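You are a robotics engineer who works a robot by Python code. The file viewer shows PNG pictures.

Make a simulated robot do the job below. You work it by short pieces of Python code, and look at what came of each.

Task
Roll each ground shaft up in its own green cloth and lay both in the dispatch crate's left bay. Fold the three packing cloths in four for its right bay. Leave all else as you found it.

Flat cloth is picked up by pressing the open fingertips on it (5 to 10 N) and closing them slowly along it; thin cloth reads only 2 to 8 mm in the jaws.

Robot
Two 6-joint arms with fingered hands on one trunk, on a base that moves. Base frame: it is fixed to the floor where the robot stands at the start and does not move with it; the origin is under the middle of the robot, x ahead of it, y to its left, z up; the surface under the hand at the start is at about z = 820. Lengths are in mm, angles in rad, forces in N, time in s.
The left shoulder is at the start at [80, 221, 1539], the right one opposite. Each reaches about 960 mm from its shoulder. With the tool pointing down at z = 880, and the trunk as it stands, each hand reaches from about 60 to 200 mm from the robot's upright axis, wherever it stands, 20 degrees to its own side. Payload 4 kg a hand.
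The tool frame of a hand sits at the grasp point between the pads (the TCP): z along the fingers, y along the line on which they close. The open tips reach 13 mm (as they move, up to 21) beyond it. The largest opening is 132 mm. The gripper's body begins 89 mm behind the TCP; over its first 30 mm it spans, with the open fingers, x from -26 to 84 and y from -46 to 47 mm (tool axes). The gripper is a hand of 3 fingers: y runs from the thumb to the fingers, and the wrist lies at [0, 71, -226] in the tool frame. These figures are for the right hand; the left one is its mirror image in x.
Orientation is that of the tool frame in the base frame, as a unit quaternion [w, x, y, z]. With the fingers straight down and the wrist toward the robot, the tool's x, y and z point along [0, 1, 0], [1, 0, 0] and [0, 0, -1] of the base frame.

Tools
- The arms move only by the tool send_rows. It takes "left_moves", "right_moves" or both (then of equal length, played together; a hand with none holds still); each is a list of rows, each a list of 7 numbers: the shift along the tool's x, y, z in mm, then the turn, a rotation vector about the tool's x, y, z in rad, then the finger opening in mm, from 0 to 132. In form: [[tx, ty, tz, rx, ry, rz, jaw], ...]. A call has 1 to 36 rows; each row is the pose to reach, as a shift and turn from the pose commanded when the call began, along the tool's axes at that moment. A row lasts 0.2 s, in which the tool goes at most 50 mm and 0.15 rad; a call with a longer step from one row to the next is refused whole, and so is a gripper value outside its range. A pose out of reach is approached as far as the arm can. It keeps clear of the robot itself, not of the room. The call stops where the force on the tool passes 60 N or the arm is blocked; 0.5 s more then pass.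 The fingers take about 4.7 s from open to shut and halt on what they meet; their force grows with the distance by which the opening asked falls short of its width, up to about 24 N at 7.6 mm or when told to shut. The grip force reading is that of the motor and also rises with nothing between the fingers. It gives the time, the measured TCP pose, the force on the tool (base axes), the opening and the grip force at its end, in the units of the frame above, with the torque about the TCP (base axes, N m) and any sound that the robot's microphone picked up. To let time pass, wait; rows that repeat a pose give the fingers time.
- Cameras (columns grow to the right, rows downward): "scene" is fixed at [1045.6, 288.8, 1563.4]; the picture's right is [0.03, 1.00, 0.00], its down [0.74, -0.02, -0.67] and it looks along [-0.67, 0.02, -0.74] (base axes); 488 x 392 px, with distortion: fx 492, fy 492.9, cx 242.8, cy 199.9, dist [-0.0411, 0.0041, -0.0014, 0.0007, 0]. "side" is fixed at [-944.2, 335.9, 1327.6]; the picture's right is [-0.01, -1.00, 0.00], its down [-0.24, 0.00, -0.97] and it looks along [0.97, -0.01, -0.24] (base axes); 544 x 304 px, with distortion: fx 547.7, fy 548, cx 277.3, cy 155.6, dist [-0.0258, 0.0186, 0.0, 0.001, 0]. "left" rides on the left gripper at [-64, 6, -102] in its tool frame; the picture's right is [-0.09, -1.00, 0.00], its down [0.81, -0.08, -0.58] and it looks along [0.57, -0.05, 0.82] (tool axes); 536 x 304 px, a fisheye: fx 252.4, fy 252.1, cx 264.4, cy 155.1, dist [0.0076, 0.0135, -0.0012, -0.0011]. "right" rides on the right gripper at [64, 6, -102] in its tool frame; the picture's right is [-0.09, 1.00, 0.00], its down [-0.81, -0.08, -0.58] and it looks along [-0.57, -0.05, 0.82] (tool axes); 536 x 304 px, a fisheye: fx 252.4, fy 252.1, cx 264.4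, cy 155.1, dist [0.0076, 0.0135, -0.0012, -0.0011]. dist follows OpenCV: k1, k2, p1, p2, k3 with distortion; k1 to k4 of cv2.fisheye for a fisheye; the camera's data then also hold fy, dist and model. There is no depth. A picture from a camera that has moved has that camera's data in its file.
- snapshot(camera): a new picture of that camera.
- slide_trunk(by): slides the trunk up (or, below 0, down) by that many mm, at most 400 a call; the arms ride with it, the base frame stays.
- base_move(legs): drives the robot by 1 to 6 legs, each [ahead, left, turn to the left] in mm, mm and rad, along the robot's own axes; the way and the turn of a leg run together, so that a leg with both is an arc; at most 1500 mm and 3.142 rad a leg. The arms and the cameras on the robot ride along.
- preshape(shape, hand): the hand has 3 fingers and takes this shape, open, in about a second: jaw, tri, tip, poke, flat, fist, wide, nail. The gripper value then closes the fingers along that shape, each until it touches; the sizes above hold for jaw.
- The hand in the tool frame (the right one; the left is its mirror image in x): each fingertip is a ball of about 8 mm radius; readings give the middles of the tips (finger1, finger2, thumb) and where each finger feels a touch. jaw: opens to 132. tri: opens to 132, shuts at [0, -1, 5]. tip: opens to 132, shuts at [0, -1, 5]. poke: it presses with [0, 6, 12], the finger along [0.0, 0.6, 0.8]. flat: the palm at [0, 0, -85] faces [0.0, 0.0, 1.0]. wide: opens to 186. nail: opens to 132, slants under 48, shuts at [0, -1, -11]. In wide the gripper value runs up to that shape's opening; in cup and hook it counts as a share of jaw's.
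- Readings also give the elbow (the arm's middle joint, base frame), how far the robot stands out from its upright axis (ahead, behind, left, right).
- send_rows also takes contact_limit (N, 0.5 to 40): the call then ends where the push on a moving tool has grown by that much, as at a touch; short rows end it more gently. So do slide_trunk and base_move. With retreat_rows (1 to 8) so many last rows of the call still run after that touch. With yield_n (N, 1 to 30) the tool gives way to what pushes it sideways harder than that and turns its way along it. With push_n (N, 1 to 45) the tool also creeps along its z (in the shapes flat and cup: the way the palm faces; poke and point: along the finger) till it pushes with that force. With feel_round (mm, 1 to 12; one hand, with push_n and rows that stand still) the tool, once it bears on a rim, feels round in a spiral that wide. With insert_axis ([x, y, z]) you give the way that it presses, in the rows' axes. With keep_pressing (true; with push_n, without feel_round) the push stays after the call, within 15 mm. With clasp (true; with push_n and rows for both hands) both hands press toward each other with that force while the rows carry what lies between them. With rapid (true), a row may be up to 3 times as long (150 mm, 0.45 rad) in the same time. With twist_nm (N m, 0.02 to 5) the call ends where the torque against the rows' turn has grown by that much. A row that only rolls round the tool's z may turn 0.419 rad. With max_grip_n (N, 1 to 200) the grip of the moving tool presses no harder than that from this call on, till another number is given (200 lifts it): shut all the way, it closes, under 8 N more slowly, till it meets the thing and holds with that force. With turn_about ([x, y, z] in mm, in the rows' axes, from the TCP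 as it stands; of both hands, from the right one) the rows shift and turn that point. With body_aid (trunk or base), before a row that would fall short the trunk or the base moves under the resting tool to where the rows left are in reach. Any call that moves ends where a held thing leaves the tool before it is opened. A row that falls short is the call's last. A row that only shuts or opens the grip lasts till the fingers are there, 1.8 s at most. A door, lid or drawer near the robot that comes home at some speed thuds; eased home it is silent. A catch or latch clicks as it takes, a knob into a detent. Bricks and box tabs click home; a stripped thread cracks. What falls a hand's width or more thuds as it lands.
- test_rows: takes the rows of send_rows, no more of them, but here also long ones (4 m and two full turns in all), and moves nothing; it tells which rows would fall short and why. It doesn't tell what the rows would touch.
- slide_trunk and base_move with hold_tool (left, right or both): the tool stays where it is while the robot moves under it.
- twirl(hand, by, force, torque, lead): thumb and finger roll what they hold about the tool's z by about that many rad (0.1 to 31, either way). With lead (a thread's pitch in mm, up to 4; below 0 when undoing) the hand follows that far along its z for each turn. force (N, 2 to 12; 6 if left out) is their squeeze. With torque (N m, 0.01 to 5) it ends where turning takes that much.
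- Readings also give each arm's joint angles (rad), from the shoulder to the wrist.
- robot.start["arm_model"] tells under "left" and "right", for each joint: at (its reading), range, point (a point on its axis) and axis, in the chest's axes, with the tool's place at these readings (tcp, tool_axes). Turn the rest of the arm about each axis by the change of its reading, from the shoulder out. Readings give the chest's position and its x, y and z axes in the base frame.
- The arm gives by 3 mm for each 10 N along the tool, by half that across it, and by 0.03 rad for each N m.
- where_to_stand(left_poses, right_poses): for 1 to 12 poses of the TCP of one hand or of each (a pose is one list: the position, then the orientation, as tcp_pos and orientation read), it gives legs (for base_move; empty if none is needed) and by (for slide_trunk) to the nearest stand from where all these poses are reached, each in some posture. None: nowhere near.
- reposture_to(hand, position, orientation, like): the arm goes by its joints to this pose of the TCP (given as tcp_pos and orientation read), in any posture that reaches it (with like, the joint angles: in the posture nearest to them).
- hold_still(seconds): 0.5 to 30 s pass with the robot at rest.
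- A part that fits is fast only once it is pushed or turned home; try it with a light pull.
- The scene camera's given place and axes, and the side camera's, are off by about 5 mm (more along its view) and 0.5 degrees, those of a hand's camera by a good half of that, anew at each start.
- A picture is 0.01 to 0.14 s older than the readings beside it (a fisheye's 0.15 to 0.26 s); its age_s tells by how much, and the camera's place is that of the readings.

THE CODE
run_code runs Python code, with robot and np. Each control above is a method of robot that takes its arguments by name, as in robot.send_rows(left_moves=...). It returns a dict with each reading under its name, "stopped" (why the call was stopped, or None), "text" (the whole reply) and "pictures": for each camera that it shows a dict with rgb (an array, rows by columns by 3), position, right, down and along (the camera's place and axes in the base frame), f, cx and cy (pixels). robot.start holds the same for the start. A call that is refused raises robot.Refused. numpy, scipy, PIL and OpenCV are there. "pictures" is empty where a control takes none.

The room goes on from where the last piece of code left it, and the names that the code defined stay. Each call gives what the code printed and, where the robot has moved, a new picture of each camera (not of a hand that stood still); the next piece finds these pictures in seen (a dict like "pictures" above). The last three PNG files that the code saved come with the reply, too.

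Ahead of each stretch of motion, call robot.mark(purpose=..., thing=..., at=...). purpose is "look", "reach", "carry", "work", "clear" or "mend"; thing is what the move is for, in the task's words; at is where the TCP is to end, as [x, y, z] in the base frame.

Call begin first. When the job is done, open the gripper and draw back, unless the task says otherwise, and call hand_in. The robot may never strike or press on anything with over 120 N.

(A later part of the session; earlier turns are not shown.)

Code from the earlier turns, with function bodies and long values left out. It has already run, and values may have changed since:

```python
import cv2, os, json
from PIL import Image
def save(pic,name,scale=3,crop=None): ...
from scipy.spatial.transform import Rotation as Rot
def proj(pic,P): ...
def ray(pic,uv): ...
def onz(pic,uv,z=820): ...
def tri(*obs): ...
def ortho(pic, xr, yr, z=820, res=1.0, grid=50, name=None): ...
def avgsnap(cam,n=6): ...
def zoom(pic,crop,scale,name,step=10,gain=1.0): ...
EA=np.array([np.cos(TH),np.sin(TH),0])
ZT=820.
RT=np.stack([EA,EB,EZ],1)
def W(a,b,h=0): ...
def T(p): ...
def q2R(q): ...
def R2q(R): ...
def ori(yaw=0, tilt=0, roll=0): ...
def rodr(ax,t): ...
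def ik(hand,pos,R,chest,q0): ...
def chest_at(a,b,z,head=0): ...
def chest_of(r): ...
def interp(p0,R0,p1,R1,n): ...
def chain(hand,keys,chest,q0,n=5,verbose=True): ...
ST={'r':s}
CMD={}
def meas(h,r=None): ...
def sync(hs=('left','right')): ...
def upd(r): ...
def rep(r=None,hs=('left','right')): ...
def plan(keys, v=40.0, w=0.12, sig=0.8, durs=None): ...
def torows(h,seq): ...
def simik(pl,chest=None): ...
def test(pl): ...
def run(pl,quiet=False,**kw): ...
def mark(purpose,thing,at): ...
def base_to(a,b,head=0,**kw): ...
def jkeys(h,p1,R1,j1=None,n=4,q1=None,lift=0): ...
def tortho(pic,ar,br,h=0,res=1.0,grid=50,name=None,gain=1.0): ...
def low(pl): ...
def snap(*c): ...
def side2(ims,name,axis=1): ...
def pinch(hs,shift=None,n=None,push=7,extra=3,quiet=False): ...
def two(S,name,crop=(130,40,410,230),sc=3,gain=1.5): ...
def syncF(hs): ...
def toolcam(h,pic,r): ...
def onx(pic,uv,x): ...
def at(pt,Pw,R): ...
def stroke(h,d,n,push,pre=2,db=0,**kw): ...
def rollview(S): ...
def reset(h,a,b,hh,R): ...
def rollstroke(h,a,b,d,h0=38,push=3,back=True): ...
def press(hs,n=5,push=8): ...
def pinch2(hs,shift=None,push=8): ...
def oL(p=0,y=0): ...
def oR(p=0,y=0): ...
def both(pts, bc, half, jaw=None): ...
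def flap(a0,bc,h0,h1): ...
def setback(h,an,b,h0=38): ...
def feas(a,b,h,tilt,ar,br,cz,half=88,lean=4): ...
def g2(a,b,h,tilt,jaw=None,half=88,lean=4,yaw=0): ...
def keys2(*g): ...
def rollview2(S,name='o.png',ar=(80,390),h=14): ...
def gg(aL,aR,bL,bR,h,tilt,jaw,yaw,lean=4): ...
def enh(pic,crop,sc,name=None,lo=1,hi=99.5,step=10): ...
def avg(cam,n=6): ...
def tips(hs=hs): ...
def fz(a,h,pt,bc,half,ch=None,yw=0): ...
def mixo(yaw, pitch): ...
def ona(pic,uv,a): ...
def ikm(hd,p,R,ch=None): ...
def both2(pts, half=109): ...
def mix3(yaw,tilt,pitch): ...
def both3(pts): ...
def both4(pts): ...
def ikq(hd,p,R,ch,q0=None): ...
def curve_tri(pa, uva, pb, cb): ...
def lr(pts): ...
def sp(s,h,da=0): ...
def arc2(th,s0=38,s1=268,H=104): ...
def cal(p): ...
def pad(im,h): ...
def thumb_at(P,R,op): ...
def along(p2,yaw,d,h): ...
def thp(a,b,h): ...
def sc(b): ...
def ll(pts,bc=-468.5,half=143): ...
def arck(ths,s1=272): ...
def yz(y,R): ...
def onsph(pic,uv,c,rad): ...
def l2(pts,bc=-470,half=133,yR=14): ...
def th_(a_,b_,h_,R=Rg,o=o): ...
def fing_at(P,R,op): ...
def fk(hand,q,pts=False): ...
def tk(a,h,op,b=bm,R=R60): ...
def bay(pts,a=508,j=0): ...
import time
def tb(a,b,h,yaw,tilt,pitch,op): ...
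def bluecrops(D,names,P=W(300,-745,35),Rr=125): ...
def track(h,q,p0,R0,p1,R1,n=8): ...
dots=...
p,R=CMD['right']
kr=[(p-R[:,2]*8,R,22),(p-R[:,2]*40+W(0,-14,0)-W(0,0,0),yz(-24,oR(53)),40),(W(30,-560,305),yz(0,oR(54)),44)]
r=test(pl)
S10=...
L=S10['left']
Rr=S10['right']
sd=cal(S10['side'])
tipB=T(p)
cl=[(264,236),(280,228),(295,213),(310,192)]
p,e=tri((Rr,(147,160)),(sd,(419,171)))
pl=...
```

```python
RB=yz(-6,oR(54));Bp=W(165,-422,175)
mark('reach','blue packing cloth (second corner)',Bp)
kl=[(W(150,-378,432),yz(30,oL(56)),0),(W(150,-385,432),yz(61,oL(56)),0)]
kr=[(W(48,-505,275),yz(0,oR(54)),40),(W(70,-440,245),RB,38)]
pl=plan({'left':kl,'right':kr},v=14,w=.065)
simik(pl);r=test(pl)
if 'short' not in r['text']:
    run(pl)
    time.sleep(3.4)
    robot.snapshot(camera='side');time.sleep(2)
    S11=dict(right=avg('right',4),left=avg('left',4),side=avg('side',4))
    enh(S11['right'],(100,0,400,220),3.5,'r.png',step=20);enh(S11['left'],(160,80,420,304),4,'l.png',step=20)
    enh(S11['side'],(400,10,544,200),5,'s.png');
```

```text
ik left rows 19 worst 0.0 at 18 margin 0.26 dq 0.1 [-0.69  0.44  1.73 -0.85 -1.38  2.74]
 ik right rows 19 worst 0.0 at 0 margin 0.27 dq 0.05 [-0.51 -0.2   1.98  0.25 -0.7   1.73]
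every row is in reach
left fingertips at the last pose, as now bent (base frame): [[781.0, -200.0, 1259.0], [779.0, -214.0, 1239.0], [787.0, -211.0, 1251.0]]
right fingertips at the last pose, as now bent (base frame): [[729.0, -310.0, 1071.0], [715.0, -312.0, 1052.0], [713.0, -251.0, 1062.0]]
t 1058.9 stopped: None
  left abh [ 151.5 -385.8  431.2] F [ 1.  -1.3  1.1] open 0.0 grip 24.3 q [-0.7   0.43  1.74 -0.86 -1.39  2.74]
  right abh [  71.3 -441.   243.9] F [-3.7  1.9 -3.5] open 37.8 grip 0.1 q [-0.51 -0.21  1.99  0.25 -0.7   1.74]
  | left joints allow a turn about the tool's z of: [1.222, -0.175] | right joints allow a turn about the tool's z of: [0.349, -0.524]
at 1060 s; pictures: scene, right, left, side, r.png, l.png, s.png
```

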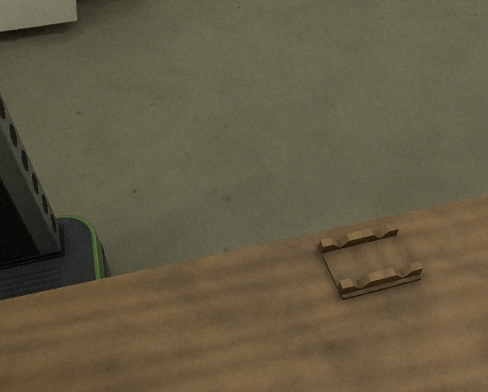

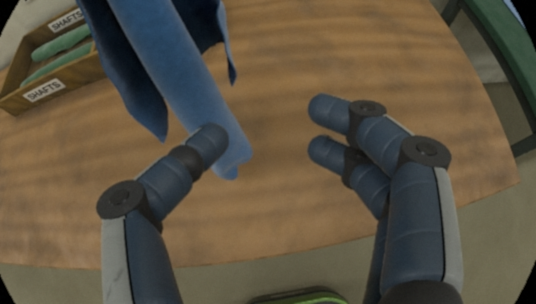

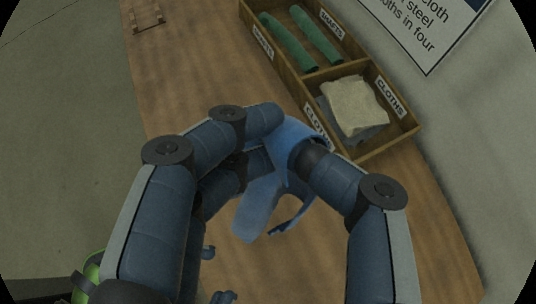

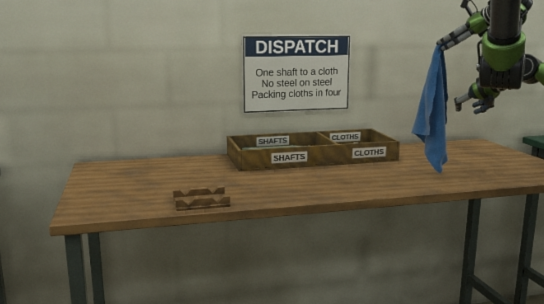

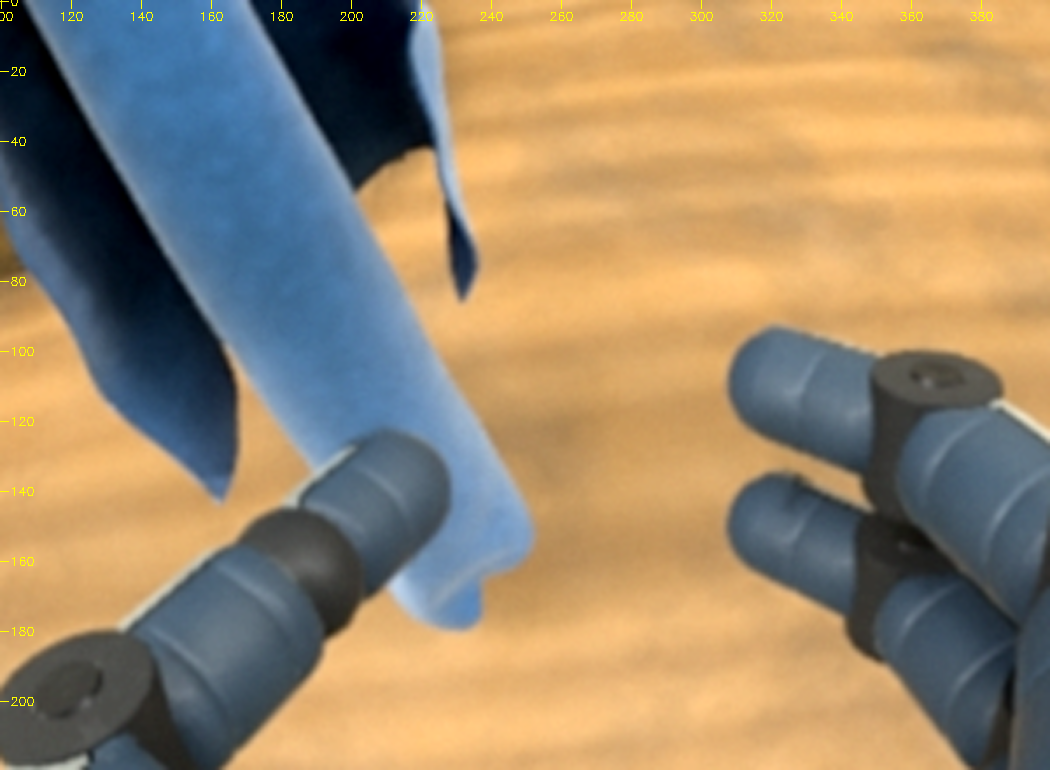

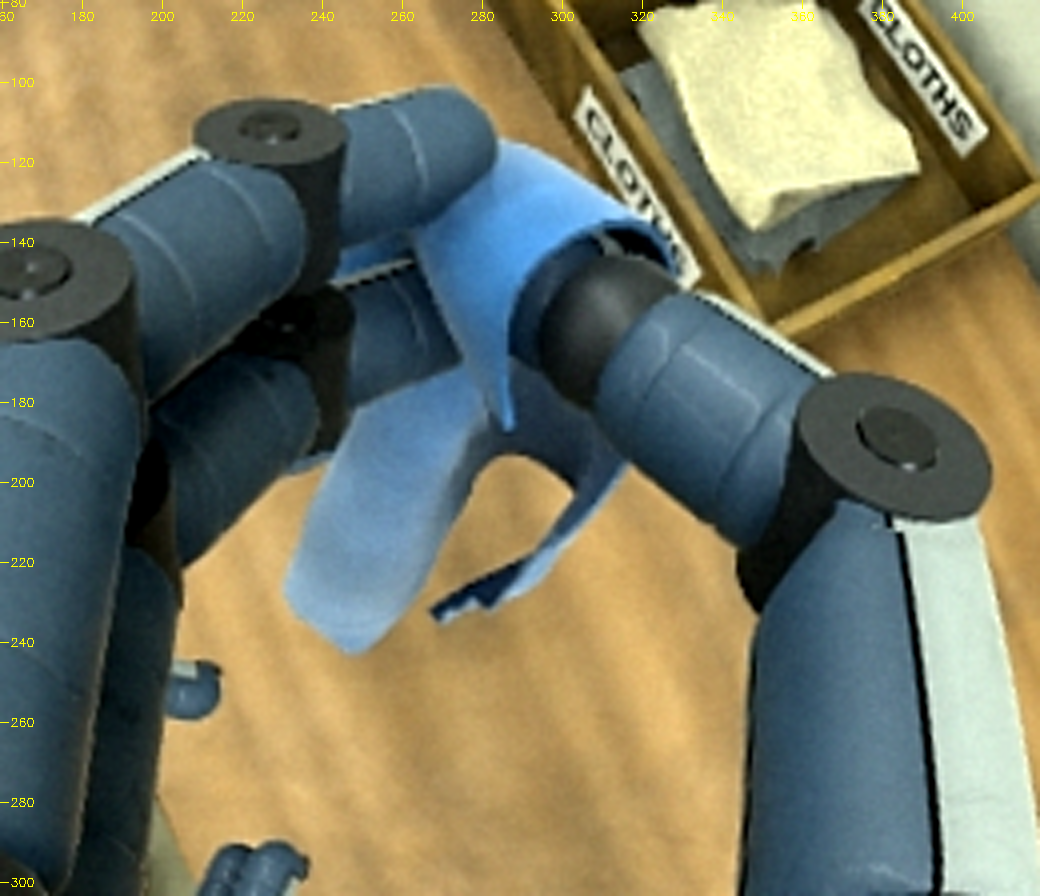

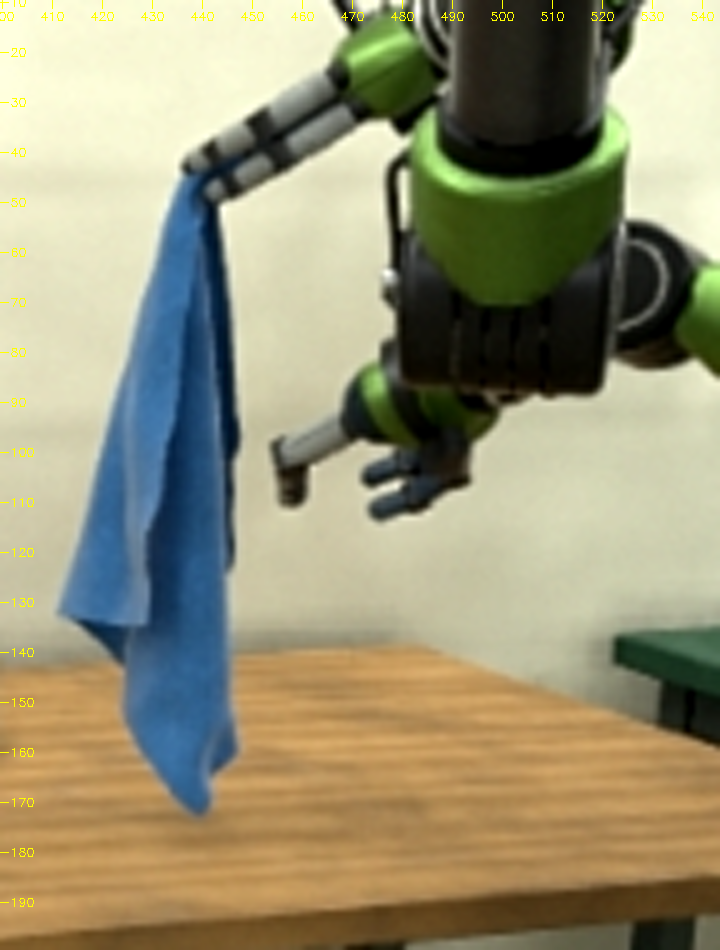

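```python
L=S11['left'];Rr=S11['right'];sd=cal(S11['side'])
a=enh(Rr,(200,0,260,100),9,step=10);b=enh(L,(250,170,330,270),9,step=10);side2([a,b],'z.png')
for ul in [(267,233),(269,235.5),(281,231.5)]:
    p,e=tri((L,ul),(Rr,(231.7,86)));print(ul,T(p).round(1),e,proj(sd,p).round(1))
p,e=tri((S10['right'],(138,121)),(S10['left'],(264,236)));print(T(p))
for h in (150,160,170,180,190):
    p=onz(Rr,(231.7,86),ZT+h);print(T(p).round(0),proj(L,p).round(1),proj(sd,p).round(1))
```

```text
(267, 233) [ 160.  -420.4  171.6] [0.2, 0.2] [444.5 125.4]
(269, 235.5) [ 160.6 -422.6  171.5] [2.5, 2.5] [445.  125.3]
(281, 231.5) [ 182.7 -422.3  142.1] [5.7, 5.7] [440.6 132.9]
[ 126.60484023 -393.67314201  168.7       ]
[ 176. -418.  150.] [274.  227.8] [440.7 131. ]
[ 168. -419.  160.] [270.8 230. ] [442.4 128.4]
[ 161. -420.  170.] [267.4 232.4] [444.1 125.8]
[ 154. -421.  180.] [263.9 235. ] [445.9 123.2]
[ 147. -422.  190.] [260.1 237.6] [447.6 120.5]
at 1060 s; pictures: z.png
```

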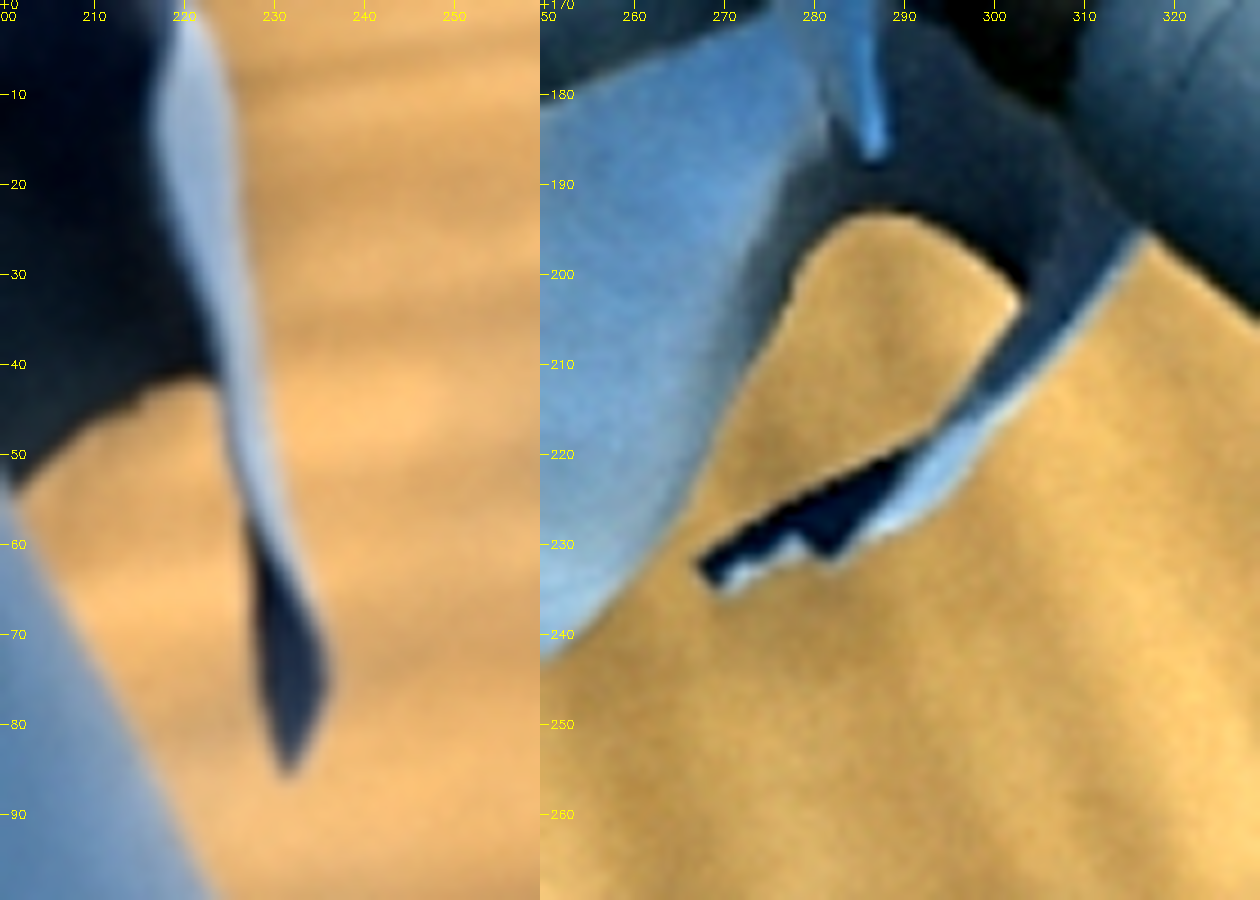

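```python
tip=np.array([160,-420.4,171.6])
for uv in [(275,228),(283,223.5),(291,219)]: print('e2',curve_tri(L,uv,Rr,[(231.7,86),(228.5,76),(227.3,58),(224,42)]))
for uv in [(236,75),(231,62),(225,48),(221,30),(217,15)]: print('e1',curve_tri(Rr,uv,L,[(267,233),(269.5,235),(277,229),(281,231.5),(290,220),(300,212),(316,195)]))
qR=np.array(ST['r']['right_joint angles'])
for az in (-8,0,8):
  for pt in (54,62,70,78):
    R=yz(az,oR(pt));pl=plan({'right':[(W(130,-423,190),R,36),(W(173,-422,183),R,36)]},v=15,w=.08);print(az,pt,end='');simik(pl)
```

```text
e2 (array([ 173.3, -419.1,  175.7]), [0.0, 0.0], array([228.2,  72.2]))
e2 (array([ 188.2, -418.3,  167.6]), [0.1, 0.1], array([227.8,  65.6]))
e2 (array([ 204.1, -417.4,  158.1]), [0.0, 0.0], array([227.4,  59.9]))
e1 (array([ 179. , -424.5,  162. ]), [0.0, 0.0], array([278.9, 230.2]))
e1 (array([ 174.9, -424. ,  187.1]), [0.0, 0.0], array([278.5, 229.9]))
e1 (array([ 156.4, -425. ,  224.8]), [0.1, 0.1], array([269.5, 235. ]))
e1 (array([ 168.3, -424.5,  232.1]), [0.0, 0.0], array([278.7, 230.1]))
e1 (array([ 166.2, -425. ,  248.3]), [0.0, 0.0], array([279.1, 230.3]))
-8 54 ik right rows 11 worst 0.0 at 0 margin 0.59 dq 0.06 [-0.44  0.06  1.52  0.39 -0.53  1.57]
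-8 62 ik right rows 11 worst 0.0 at 0 margin 0.59 dq 0.07 [-0.46  0.04  1.48  0.42 -0.35  1.45]
-8 70 ik right rows 11 worst 0.0 at 5 margin 0.59 dq 0.13 [-0.48  0.02  1.41  0.64 -0.16  1.14]
-8 78 ik right rows 11 worst 0.0 at 9 margin 0.53 dq 1.02 [-0.49  0.03  1.31 -0.74  0.1   2.43]
0 54 ik right rows 11 worst 0.0 at 0 margin 0.59 dq 0.07 [-0.37  0.06  1.53  0.67 -0.64  1.24]
0 62 ik right rows 11 worst 0.0 at 0 margin 0.59 dq 0.12 [-0.39  0.02  1.49  0.81 -0.47  1.01]
0 70 ik right rows 11 worst 0.0 at 2 margin 0.59 dq 0.24 [-0.4   0.01  1.43  1.15 -0.34  0.59]
0 78 ik right rows 11 worst 0.0 at 10 margin 0.59 dq 0.51 [-0.41  0.01  1.33  1.78 -0.29 -0.13]
8 54 ik right rows 11 worst 0.0 at 0 margin 0.59 dq 0.12 [-0.3   0.06  1.53  0.85 -0.78  1.01]
8 62 ik right rows 11 worst 0.0 at 3 margin 0.59 dq 0.17 [-0.31  0.03  1.49  1.01 -0.65  0.76]
8 70 ik right rows 11 worst 0.0 at 6 margin 0.59 dq 0.25 [-0.32  0.01  1.42  1.28 -0.55  0.41]
8 78 ik right rows 12 worst 0.0 at 1 margin 0.59 dq 0.34 [-0.32  0.01  1.33  1.65 -0.51 -0.05]
at 1060 s; pictures: none, as the robot has not moved
```

```python
for h in (170,190,210,240):
    out=[]
    for line in ([(170,0),(201,55),(228,112),(252,150)],[(107,0),(163,96),(190,135),(213,170)]):
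        pts=np.concatenate([np.linspace(line[i],line[i+1],30) for i in range(len(line)-1)])
        P=np.array([T(onz(Rr,uv,ZT+h)) for uv in pts])
        out.append([(a_,round(np.interp(a_,P[::-1,0],P[::-1,1]))) for a_ in (110,130,150,170)])
    s=[T(sd['position']+ray(sd,(u_,np.interp(h,[170,240],[126,107])))*((a_-T(sd['position'])[0])/(ray(sd,(u_,np.interp(h,[170,240],[126,107])))@EA))).round(0)[:2] for u_,a_ in ((444,130),(444,150),(429,130),(429,150))]
    print(h,'right sil',out[0],'left sil',out[1],'side',s)
for h in (60,100,190): print(h,[T(onz(L,uv,ZT+h)).round(0)[:2] for uv in [(247,242),(231,226),(265,226),(276,200),(248,182)]])
```

```text
170 right sil [(110, -424), (130, -416), (150, -410), (170, -404)] left sil [(110, -384), (130, -374), (150, -363), (170, -352)] side [array([ 130., -400.]), array([ 150., -413.]), array([ 130., -347.]), array([ 150., -359.])]
190 right sil [(110, -423), (130, -415), (150, -409), (170, -404)] left sil [(110, -386), (130, -375), (150, -364), (170, -354)] side [array([ 130., -399.]), array([ 150., -411.]), array([ 130., -346.]), array([ 150., -357.])]
210 right sil [(110, -421), (130, -415), (150, -409), (170, -403)] left sil [(110, -387), (130, -376), (150, -366), (170, -356)] side [array([ 130., -397.]), array([ 150., -410.]), array([ 130., -344.]), array([ 150., -356.])]
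240 right sil [(110, -420), (130, -414), (150, -408), (170, -401)] left sil [(110, -389), (130, -379), (150, -369), (170, -358)] side [array([ 130., -395.]), array([ 150., -408.]), array([ 130., -342.]), array([ 150., -354.])]
60 [array([ 130., -418.]), array([ 116., -378.]), array([ 174., -405.]), array([ 216., -369.]), array([ 182., -313.])]
100 [array([ 129., -419.]), array([ 116., -382.]), array([ 170., -407.]), array([ 208., -374.]), array([ 177., -323.])]
190 [array([ 128., -420.]), array([ 118., -391.]), array([ 160., -411.]), array([ 190., -384.]), array([ 166., -344.])]
at 1060 s; pictures: none, as the robot has not moved
```

```python
RB=yz(22,oR(58))
def th(a,b,h,op,R=RB): return (thumb_at(W(a,b,h),R,op),R,op)
mark('reach','blue packing cloth (second corner)',W(177,-417,182))
pl=plan({'right':[th(132,-417,196,30)]},v=14,w=.07)
simik(pl);r=test(pl)
if 'short' not in r['text']:
    run(pl)
    time.sleep(2)
    S12=dict(right=avg('right',4),left=avg('left',4))
    pts=[(tip,(255,0,0)),((175,-421,180.6),(255,255,0)),((166,-423,201),(0,255,0))]
    dots(S12['right'],pts,(130,0,400,220),4,'r.png');dots(S12['left'],pts,(190,150,340,304),6,'l.png');
```

```text
ik right rows 10 worst 0.0 at 9 margin 0.59 dq 0.17 [-0.16 -0.02  1.62  1.06 -1.06  0.68]
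every row is in reach
right fingertips at the last pose, as now bent (base frame): [[804.0, -282.0, 1025.0], [794.0, -290.0, 1004.0], [767.0, -242.0, 1015.0]]
t 1062.7 stopped: None
  right abh [ 139.6 -439.8  197.5] F [-4.1  3.  -4.2] open 31.8 grip 0.0 q [-0.16 -0.02  1.63  1.06 -1.06  0.68]
  | right joints allow a turn about the tool's z of: [1.396, -4.363]
at 1063 s; pictures: scene, right, side, r.png, l.png
```

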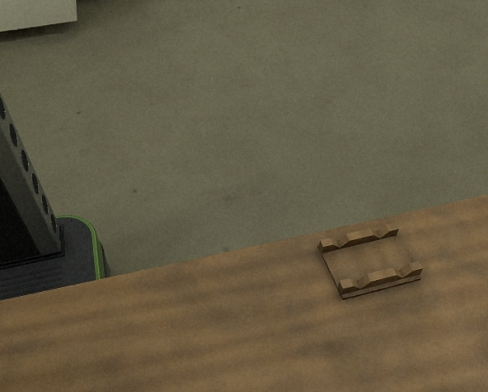

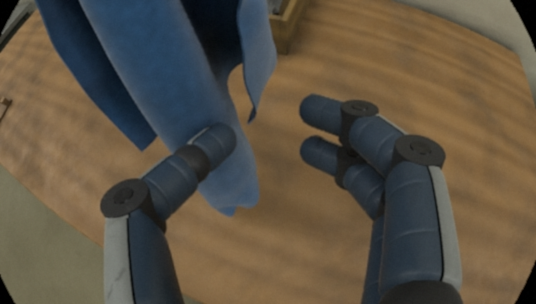

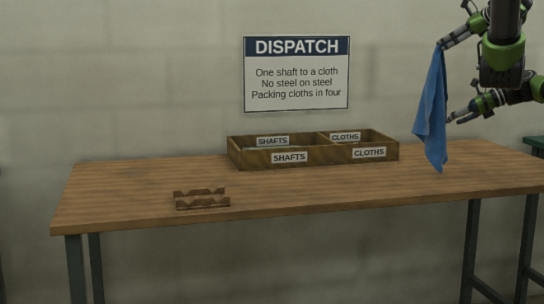

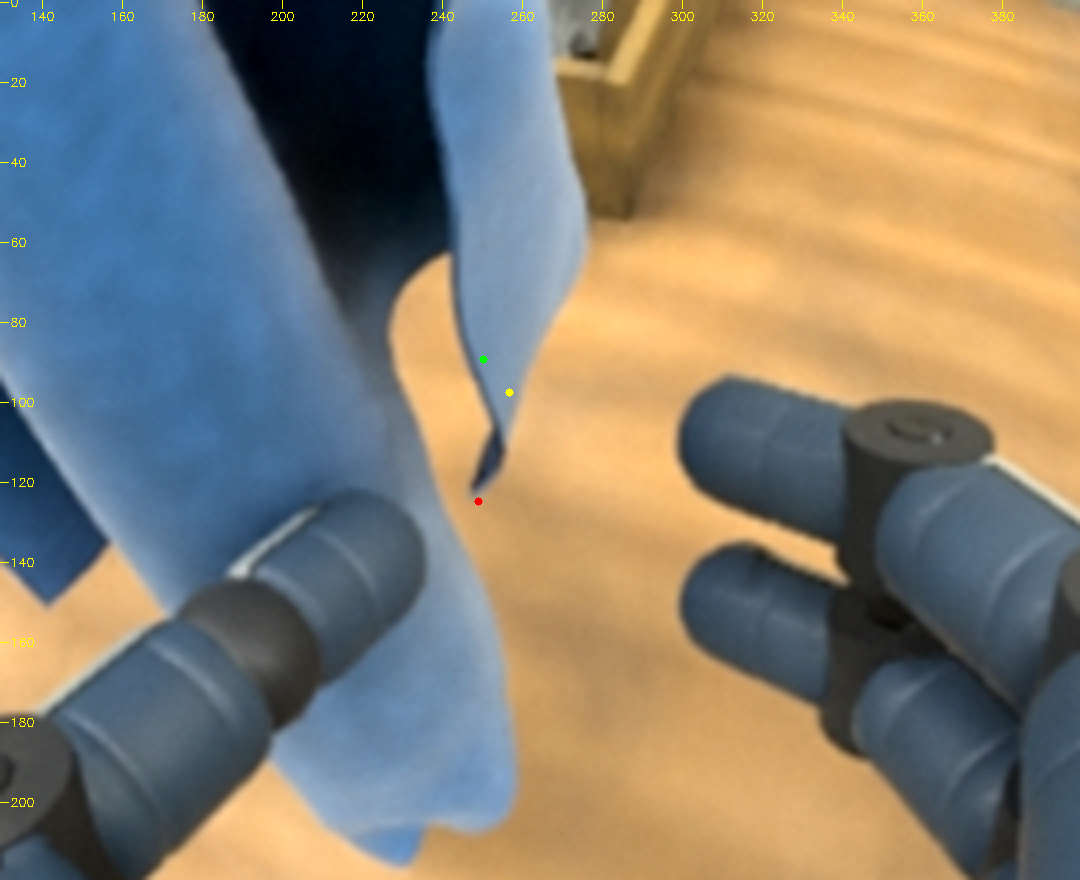

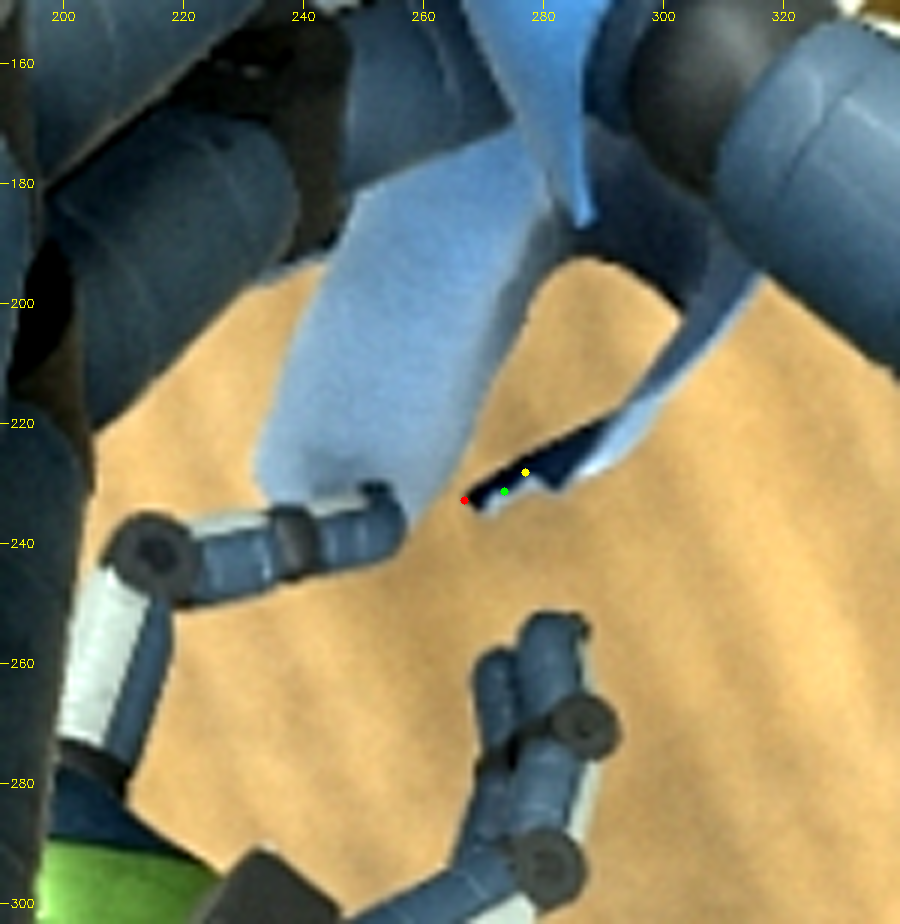

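```python
p,e=tri((S11['left'],(267,233)),(S11['right'],(231.7,86)),(S12['right'],(248,122.3)));tip=T(p);print(tip.round(1),e)
tg=tip+13*(np.array([.96,.04,-.28])+np.array([.2,-.08,.97]));print(tg.round(1))
keys=[th(152,-411.5,190,30),th(tg[0]-2,tg[1]+10,tg[2],28),th(tg[0]-2,tg[1]+8,tg[2],12),th(tg[0]-2,tg[1]+6,tg[2],0)]
pl=plan({'right':keys},v=[8,8,5,5],w=.08,sig=.5)
pl['right']+=[pl['right'][-1]]*4
run(pl)
print(ST['r']['right_fingertips'])
S12=dict(right=avg('right',4),left=avg('left',4))
enh(S12['right'],(150,20,400,230),4,'r.png',step=20);enh(S12['left'],(190,150,340,304),6,'l.png',step=20);
```

```text
[ 159.9 -420.2  173.2] [0.4, 0.8, 0.9]
[ 174.9 -420.7  182.2]
t 1066.2 stopped: None
  right abh [ 176.6 -419.8  181.7] F [-4.   2.9 -4.2] open 0.0 grip 24.5 q [-0.2   0.09  1.46  1.09 -1.01  0.63]
  | left_mean force: [1.08, -0.93, 1.07] | right_mean force: [-4.56, 1.97, -4.25] | right joints allow a turn about the tool's z of: [1.396, -4.538]
[[11.2, 2.8, 6.7], [-11.8, 2.3, 6.1], [0.1, -6.1, 4.0]]
at 1067 s; pictures: scene, right, side, r.png, l.png
```

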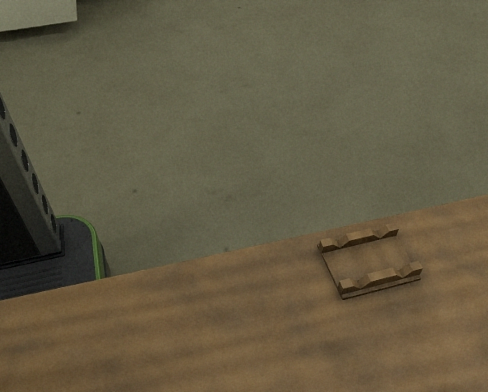

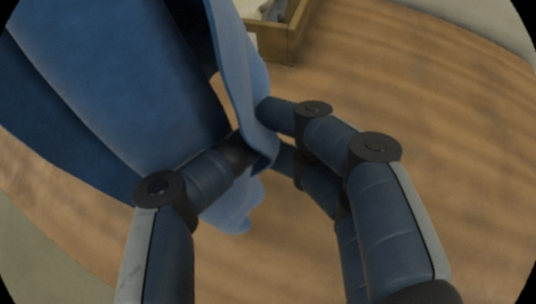

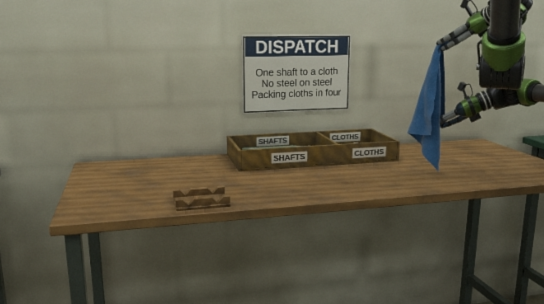

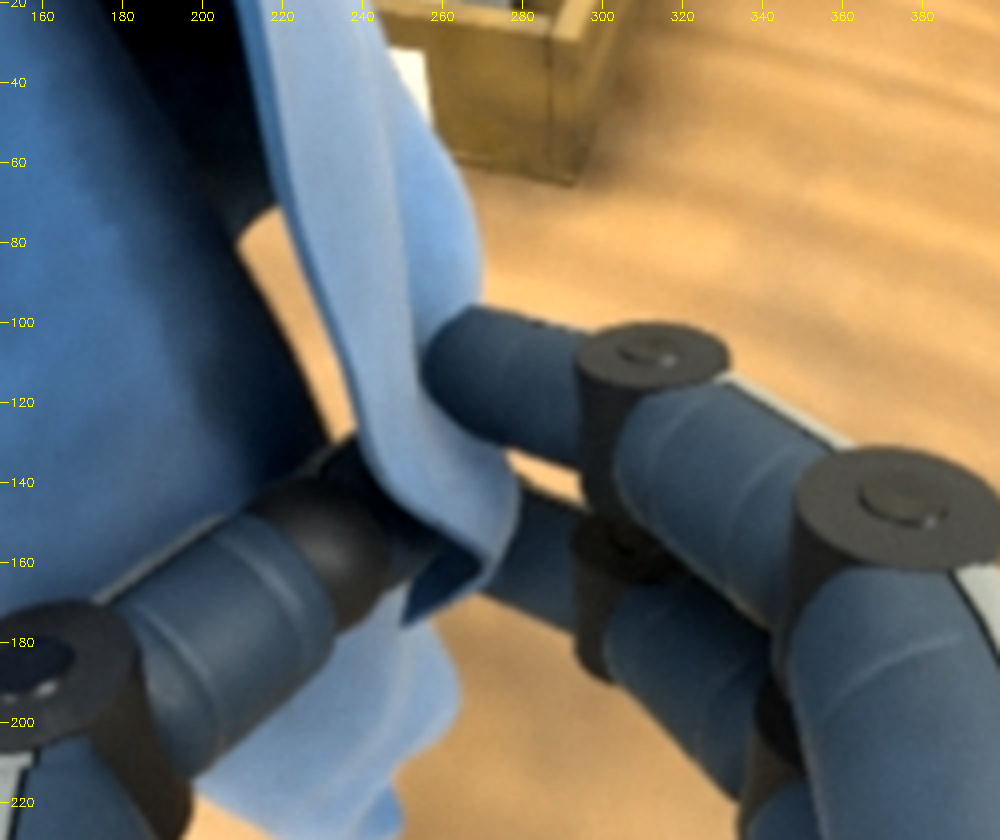

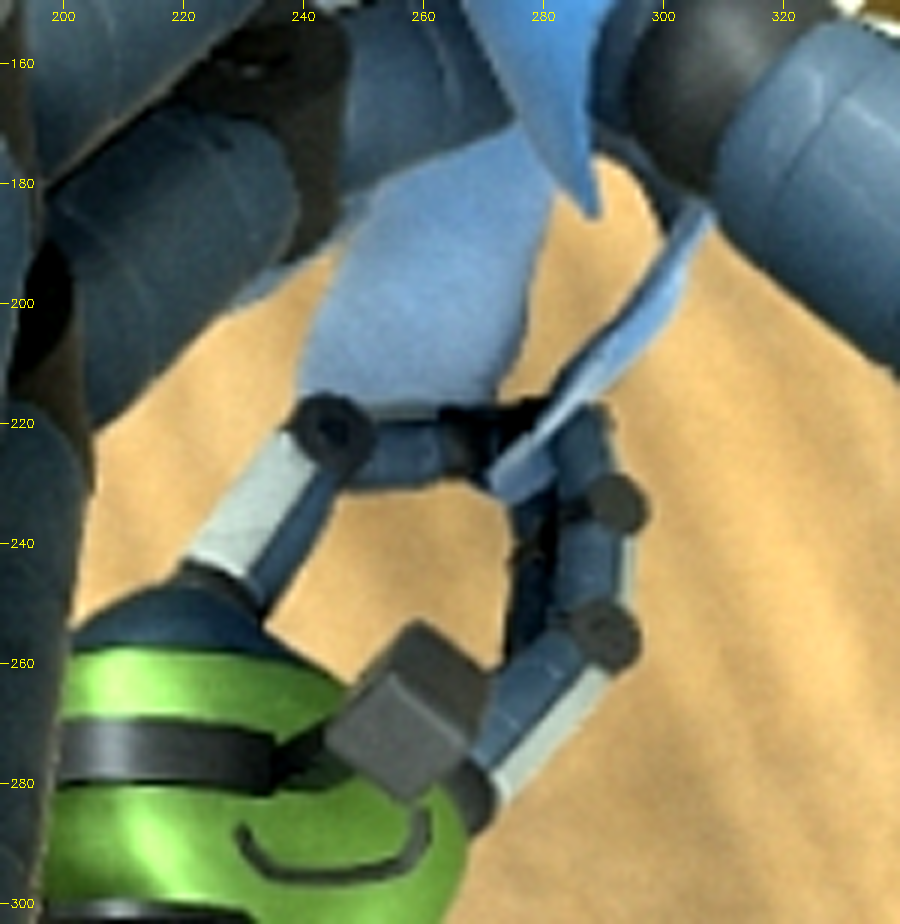

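```python
BC=-409
def rz(R,d): return R@Rot.from_euler('z',d,degrees=True).as_matrix()
print(np.round(RT.T@rz(oL(64),90),2),np.round(RT.T@ori(0,64),2),np.round(RT.T@rz(oR(64),-90),2),sep='\n')
def pg(phi,c,r): 
    s,co=np.sin(np.radians(phi)),np.cos(np.radians(phi));return W(c[0]-(1-phi/90)*8,c[1]+r*s,c[2]+r*co),W(c[0]+(1-phi/90)*8,c[1]-r*s,c[2]-r*co)
kl=[];kr=[]
for phi,c,r_,azl,azr,rl,pt in [(28,(160,-405,328),128,38,18,22,58),(50,(145,-407,345),130,18,12,46,61),(72,(120,-409,342),132,5,5,70,64),(90,(95,BC,335),134,0,0,90,66)]:
    a,b=pg(phi,c,r_);kl.append((a,yz(azl,rz(oL(pt),rl)),0));kr.append((b,yz(azr,rz(oR(pt),-rl)),0))
pl=plan({'left':kl,'right':kr},v=20,w=.095)
print([round(np.linalg.norm(a[0]-b[0])) for a,b in zip(pl['left'],pl['right'])])
simik(pl);r=test(pl)
```

```text
[[ 0.    0.44  0.9 ]
 [ 1.    0.   -0.  ]
 [-0.    0.9  -0.44]]
[[ 0.    0.44  0.9 ]
 [ 1.    0.    0.  ]
 [ 0.    0.9  -0.44]]
[[-0.    0.44  0.9 ]
 [ 1.   -0.    0.  ]
 [ 0.    0.9  -0.44]]
[253, 252, 251, 251, 251, 252, 253, 255, 255, 254, 253, 253, 254, 256, 258, 259, 258, 257, 258, 259, 262, 263, 262, 263, 265, 267, 268]
 ik left rows 27 worst 0.0 at 13 margin 0.22 dq 0.11 [-0.25 -0.09  2.22 -0.1  -1.69  0.21]
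 ik right rows 27 worst 0.0 at 0 margin 0.31 dq 0.07 [-0.31 -0.09  2.22 -0.14 -1.7   0.27]
every row is in reach
left fingertips at the last pose, as now bent (base frame): [[707.0, -127.0, 1154.0], [701.0, -104.0, 1152.0], [699.0, -117.0, 1146.0]]
right fingertips at the last pose, as now bent (base frame): [[766.0, -363.0, 1155.0], [771.0, -387.0, 1154.0], [763.0, -376.0, 1147.0]]
at 1067 s; pictures: scene, side
```

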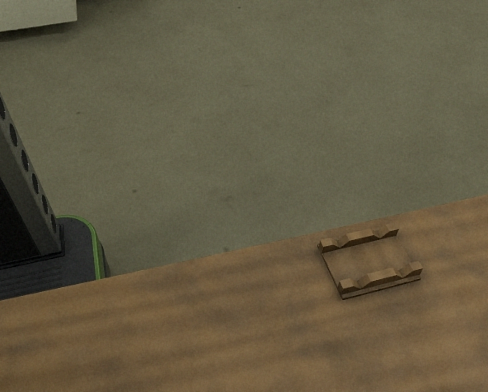

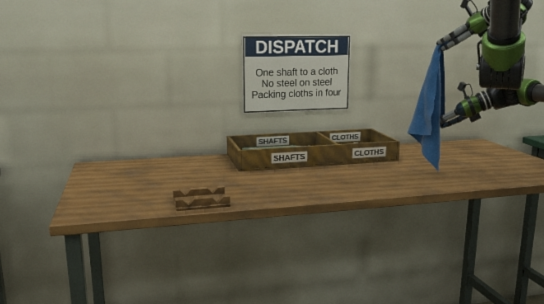

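```python
mark('work','blue packing cloth (spread it)',W(95,BC+132,335))
kl[-1]=(W(95,BC+132,335),kl[-1][1],0);kr[-1]=(W(95,BC-132,335),kr[-1][1],0)
pl=plan({'left':kl,'right':kr},v=20,w=.095)
run(pl)
time.sleep(3)
S13=dict(right=avg('right',4),left=avg('left',4),side=avg('side',4))
two(S13,'l.png',crop=(150,0,536,304),sc=2,gain=1.4)
Image.fromarray(cv2.resize(np.clip(S13['right']['rgb']*1.4,0,255).astype(np.uint8),None,fx=2,fy=2,interpolation=cv2.INTER_CUBIC)).save('r.png')
enh(S13['side'],(380,40,544,200),5.5,'s.png');
```

```text
t 1072.8 stopped: None
  left abh [  96.4 -277.4  334.4] F [-0.3 -1.5  0.9] open 0.0 grip 23.3 q [-0.27 -0.1   2.23 -0.12 -1.68  0.22]
  right abh [  96.5 -540.1  333.8] F [-4.2  3.3 -4.5] open 0.0 grip 23.5 q [-0.32 -0.09  2.22 -0.14 -1.7   0.28]
  | left joints allow a turn about the tool's z of: [3.316, -2.618] | right joints allow a turn about the tool's z of: [2.443, -3.491]
at 1075 s; pictures: scene, right, left, side, l.png, r.png, s.png
```

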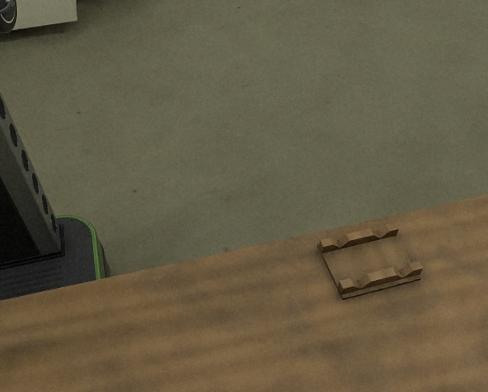

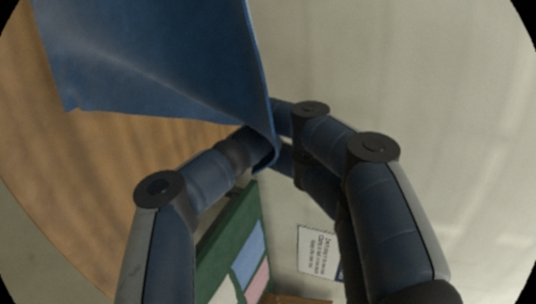

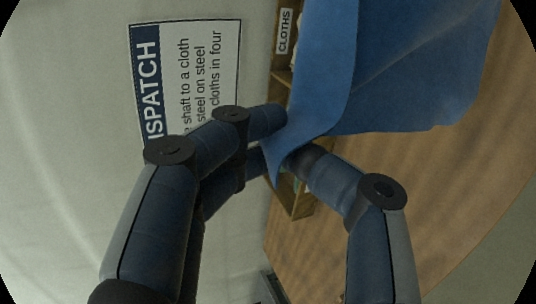

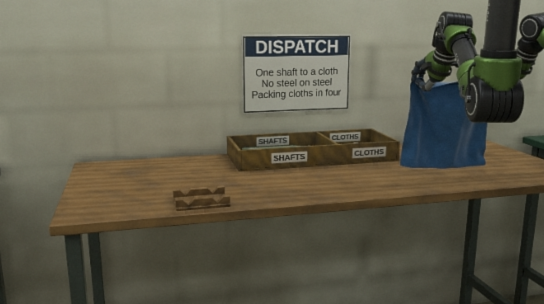

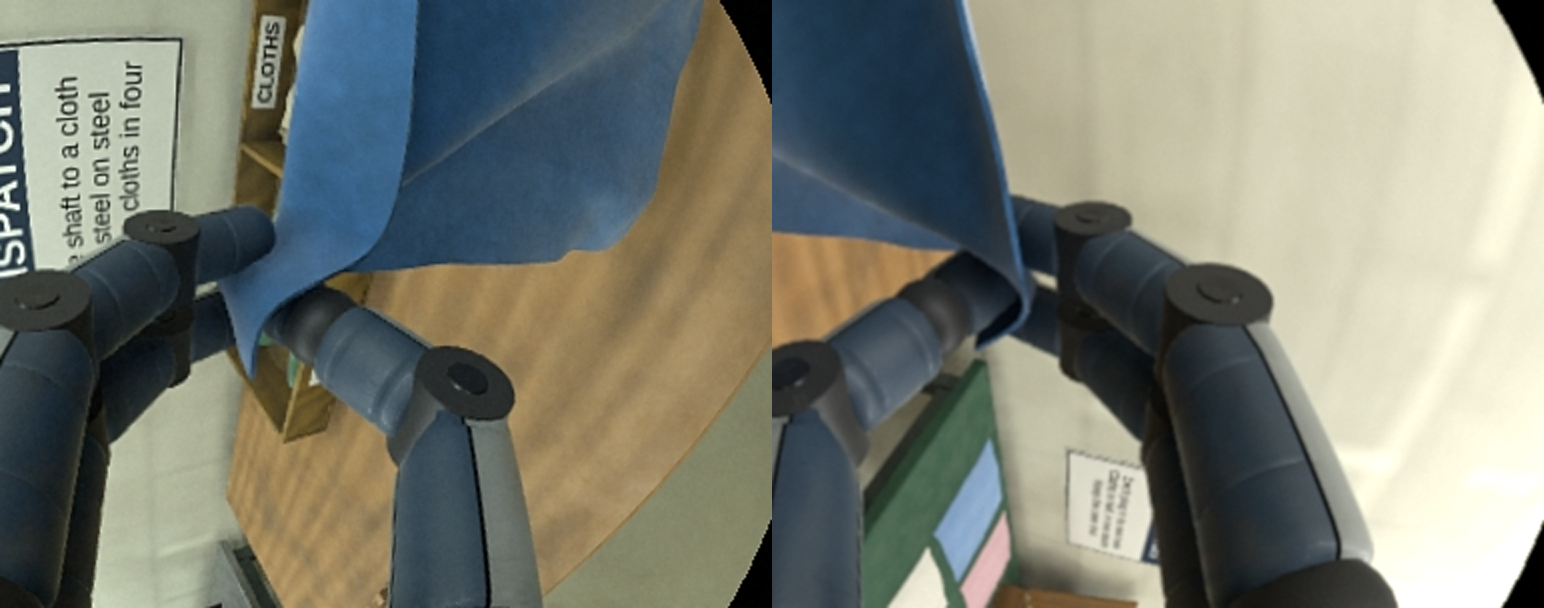

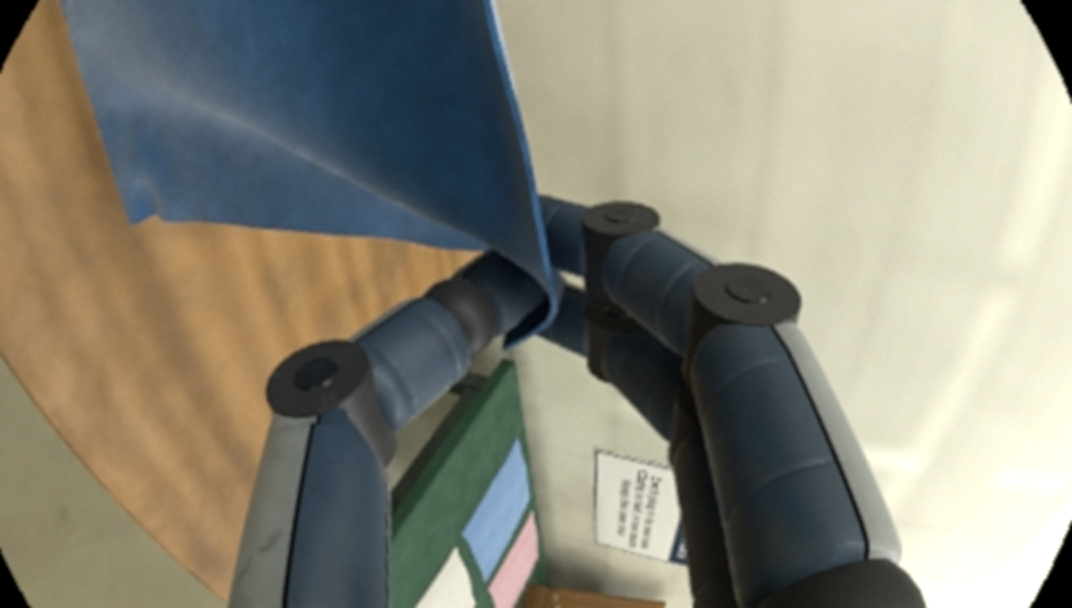

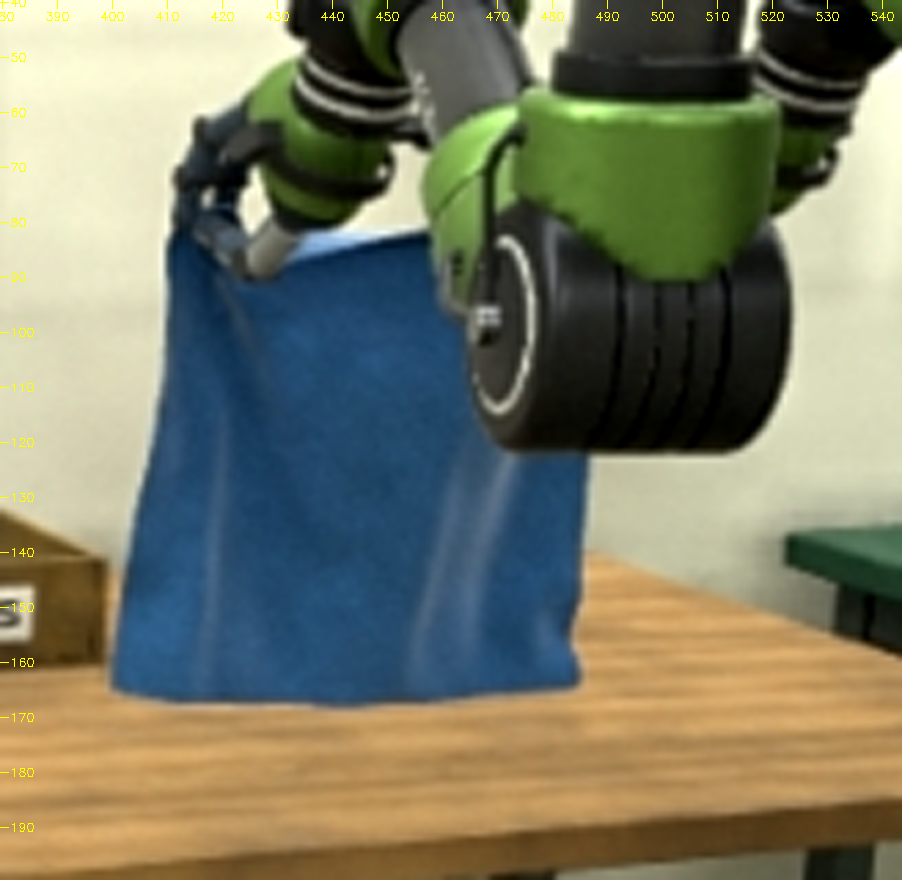

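```python
sd=cal(S13['side'])
for nm,uvs,pic,uv in [('LL',(400,165),S13['left'],(456,125)),('LR',(485,164.5),S13['right'],(67,112))]:
    p,e=tri((sd,uvs),(pic,uv));print(nm,T(p).round(0),e)
def l3(pts,yL=0,yR=0):
    # (a,h,tilt,half[,dhL])
    return {'left':[(W(p[0],BC+p[3],p[1]+(p[4] if len(p)>4 else 0)/2),ori(yL,p[2]),0) for p in pts],'right':[(W(p[0],BC-p[3],p[1]-(p[4] if len(p)>4 else 0)/2),ori(yR,p[2]),0) for p in pts]}
mark('work','blue packing cloth (first fold)',W(28,BC+138,24))
pl=plan(l3([(30,335,66,136),(-42,333,66,139)],yL=8),v=16,w=.09)
simik(pl);r=test(pl)
if 'short' not in r['text']:
    run(pl)
    time.sleep(3)
    S13=dict(right=avg('right',4),left=avg('left',4),side=avg('side',4))
    side2([cv2.resize(np.clip(S13[k]['rgb']*1.5,0,255).astype(np.uint8),None,fx=1.8,fy=1.8,interpolation=cv2.INTER_CUBIC) for k in('left','right')],'l.png',0)
    enh(S13['side'],(400,60,544,220),5.5,'s.png');
```

```text
LL [ 115. -247.   61.] [1.6, 1.6]
LR [ 119. -555.   42.] [1.0, 1.0]
 ik left rows 11 worst 0.0 at 10 margin 0.07 dq 0.06 [-0.52 -0.44  2.49 -0.27 -1.68  0.57]
 ik right rows 11 worst 0.0 at 10 margin 0.06 dq 0.05 [-0.51 -0.46  2.51 -0.22 -1.65  0.46]
every row is in reach
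left fingertips at the last pose, as now bent (base frame): [[572.0, -153.0, 1150.0], [565.0, -131.0, 1151.0], [565.0, -143.0, 1146.0]]
right fingertips at the last pose, as now bent (base frame): [[632.0, -400.0, 1152.0], [639.0, -423.0, 1152.0], [631.0, -413.0, 1146.0]]
t 1078.3 stopped: None
  left abh [ -41.7 -270.6  332.9] F [-0.2 -3.3  1. ] open 0.0 grip 23.3 q [-0.53 -0.45  2.5  -0.27 -1.68  0.58]
  right abh [ -41.4 -547.4  332.5] F [-4.   3.9 -4.6] open 0.0 grip 24.1 q [-0.52 -0.47  2.51 -0.22 -1.65  0.47]
  | left joints allow a turn about the tool's z of: [5.236, -5.236] | right joints allow a turn about the tool's z of: [2.094, -3.665]
at 1080 s; pictures: scene, right, left, side, l.png, s.png
```

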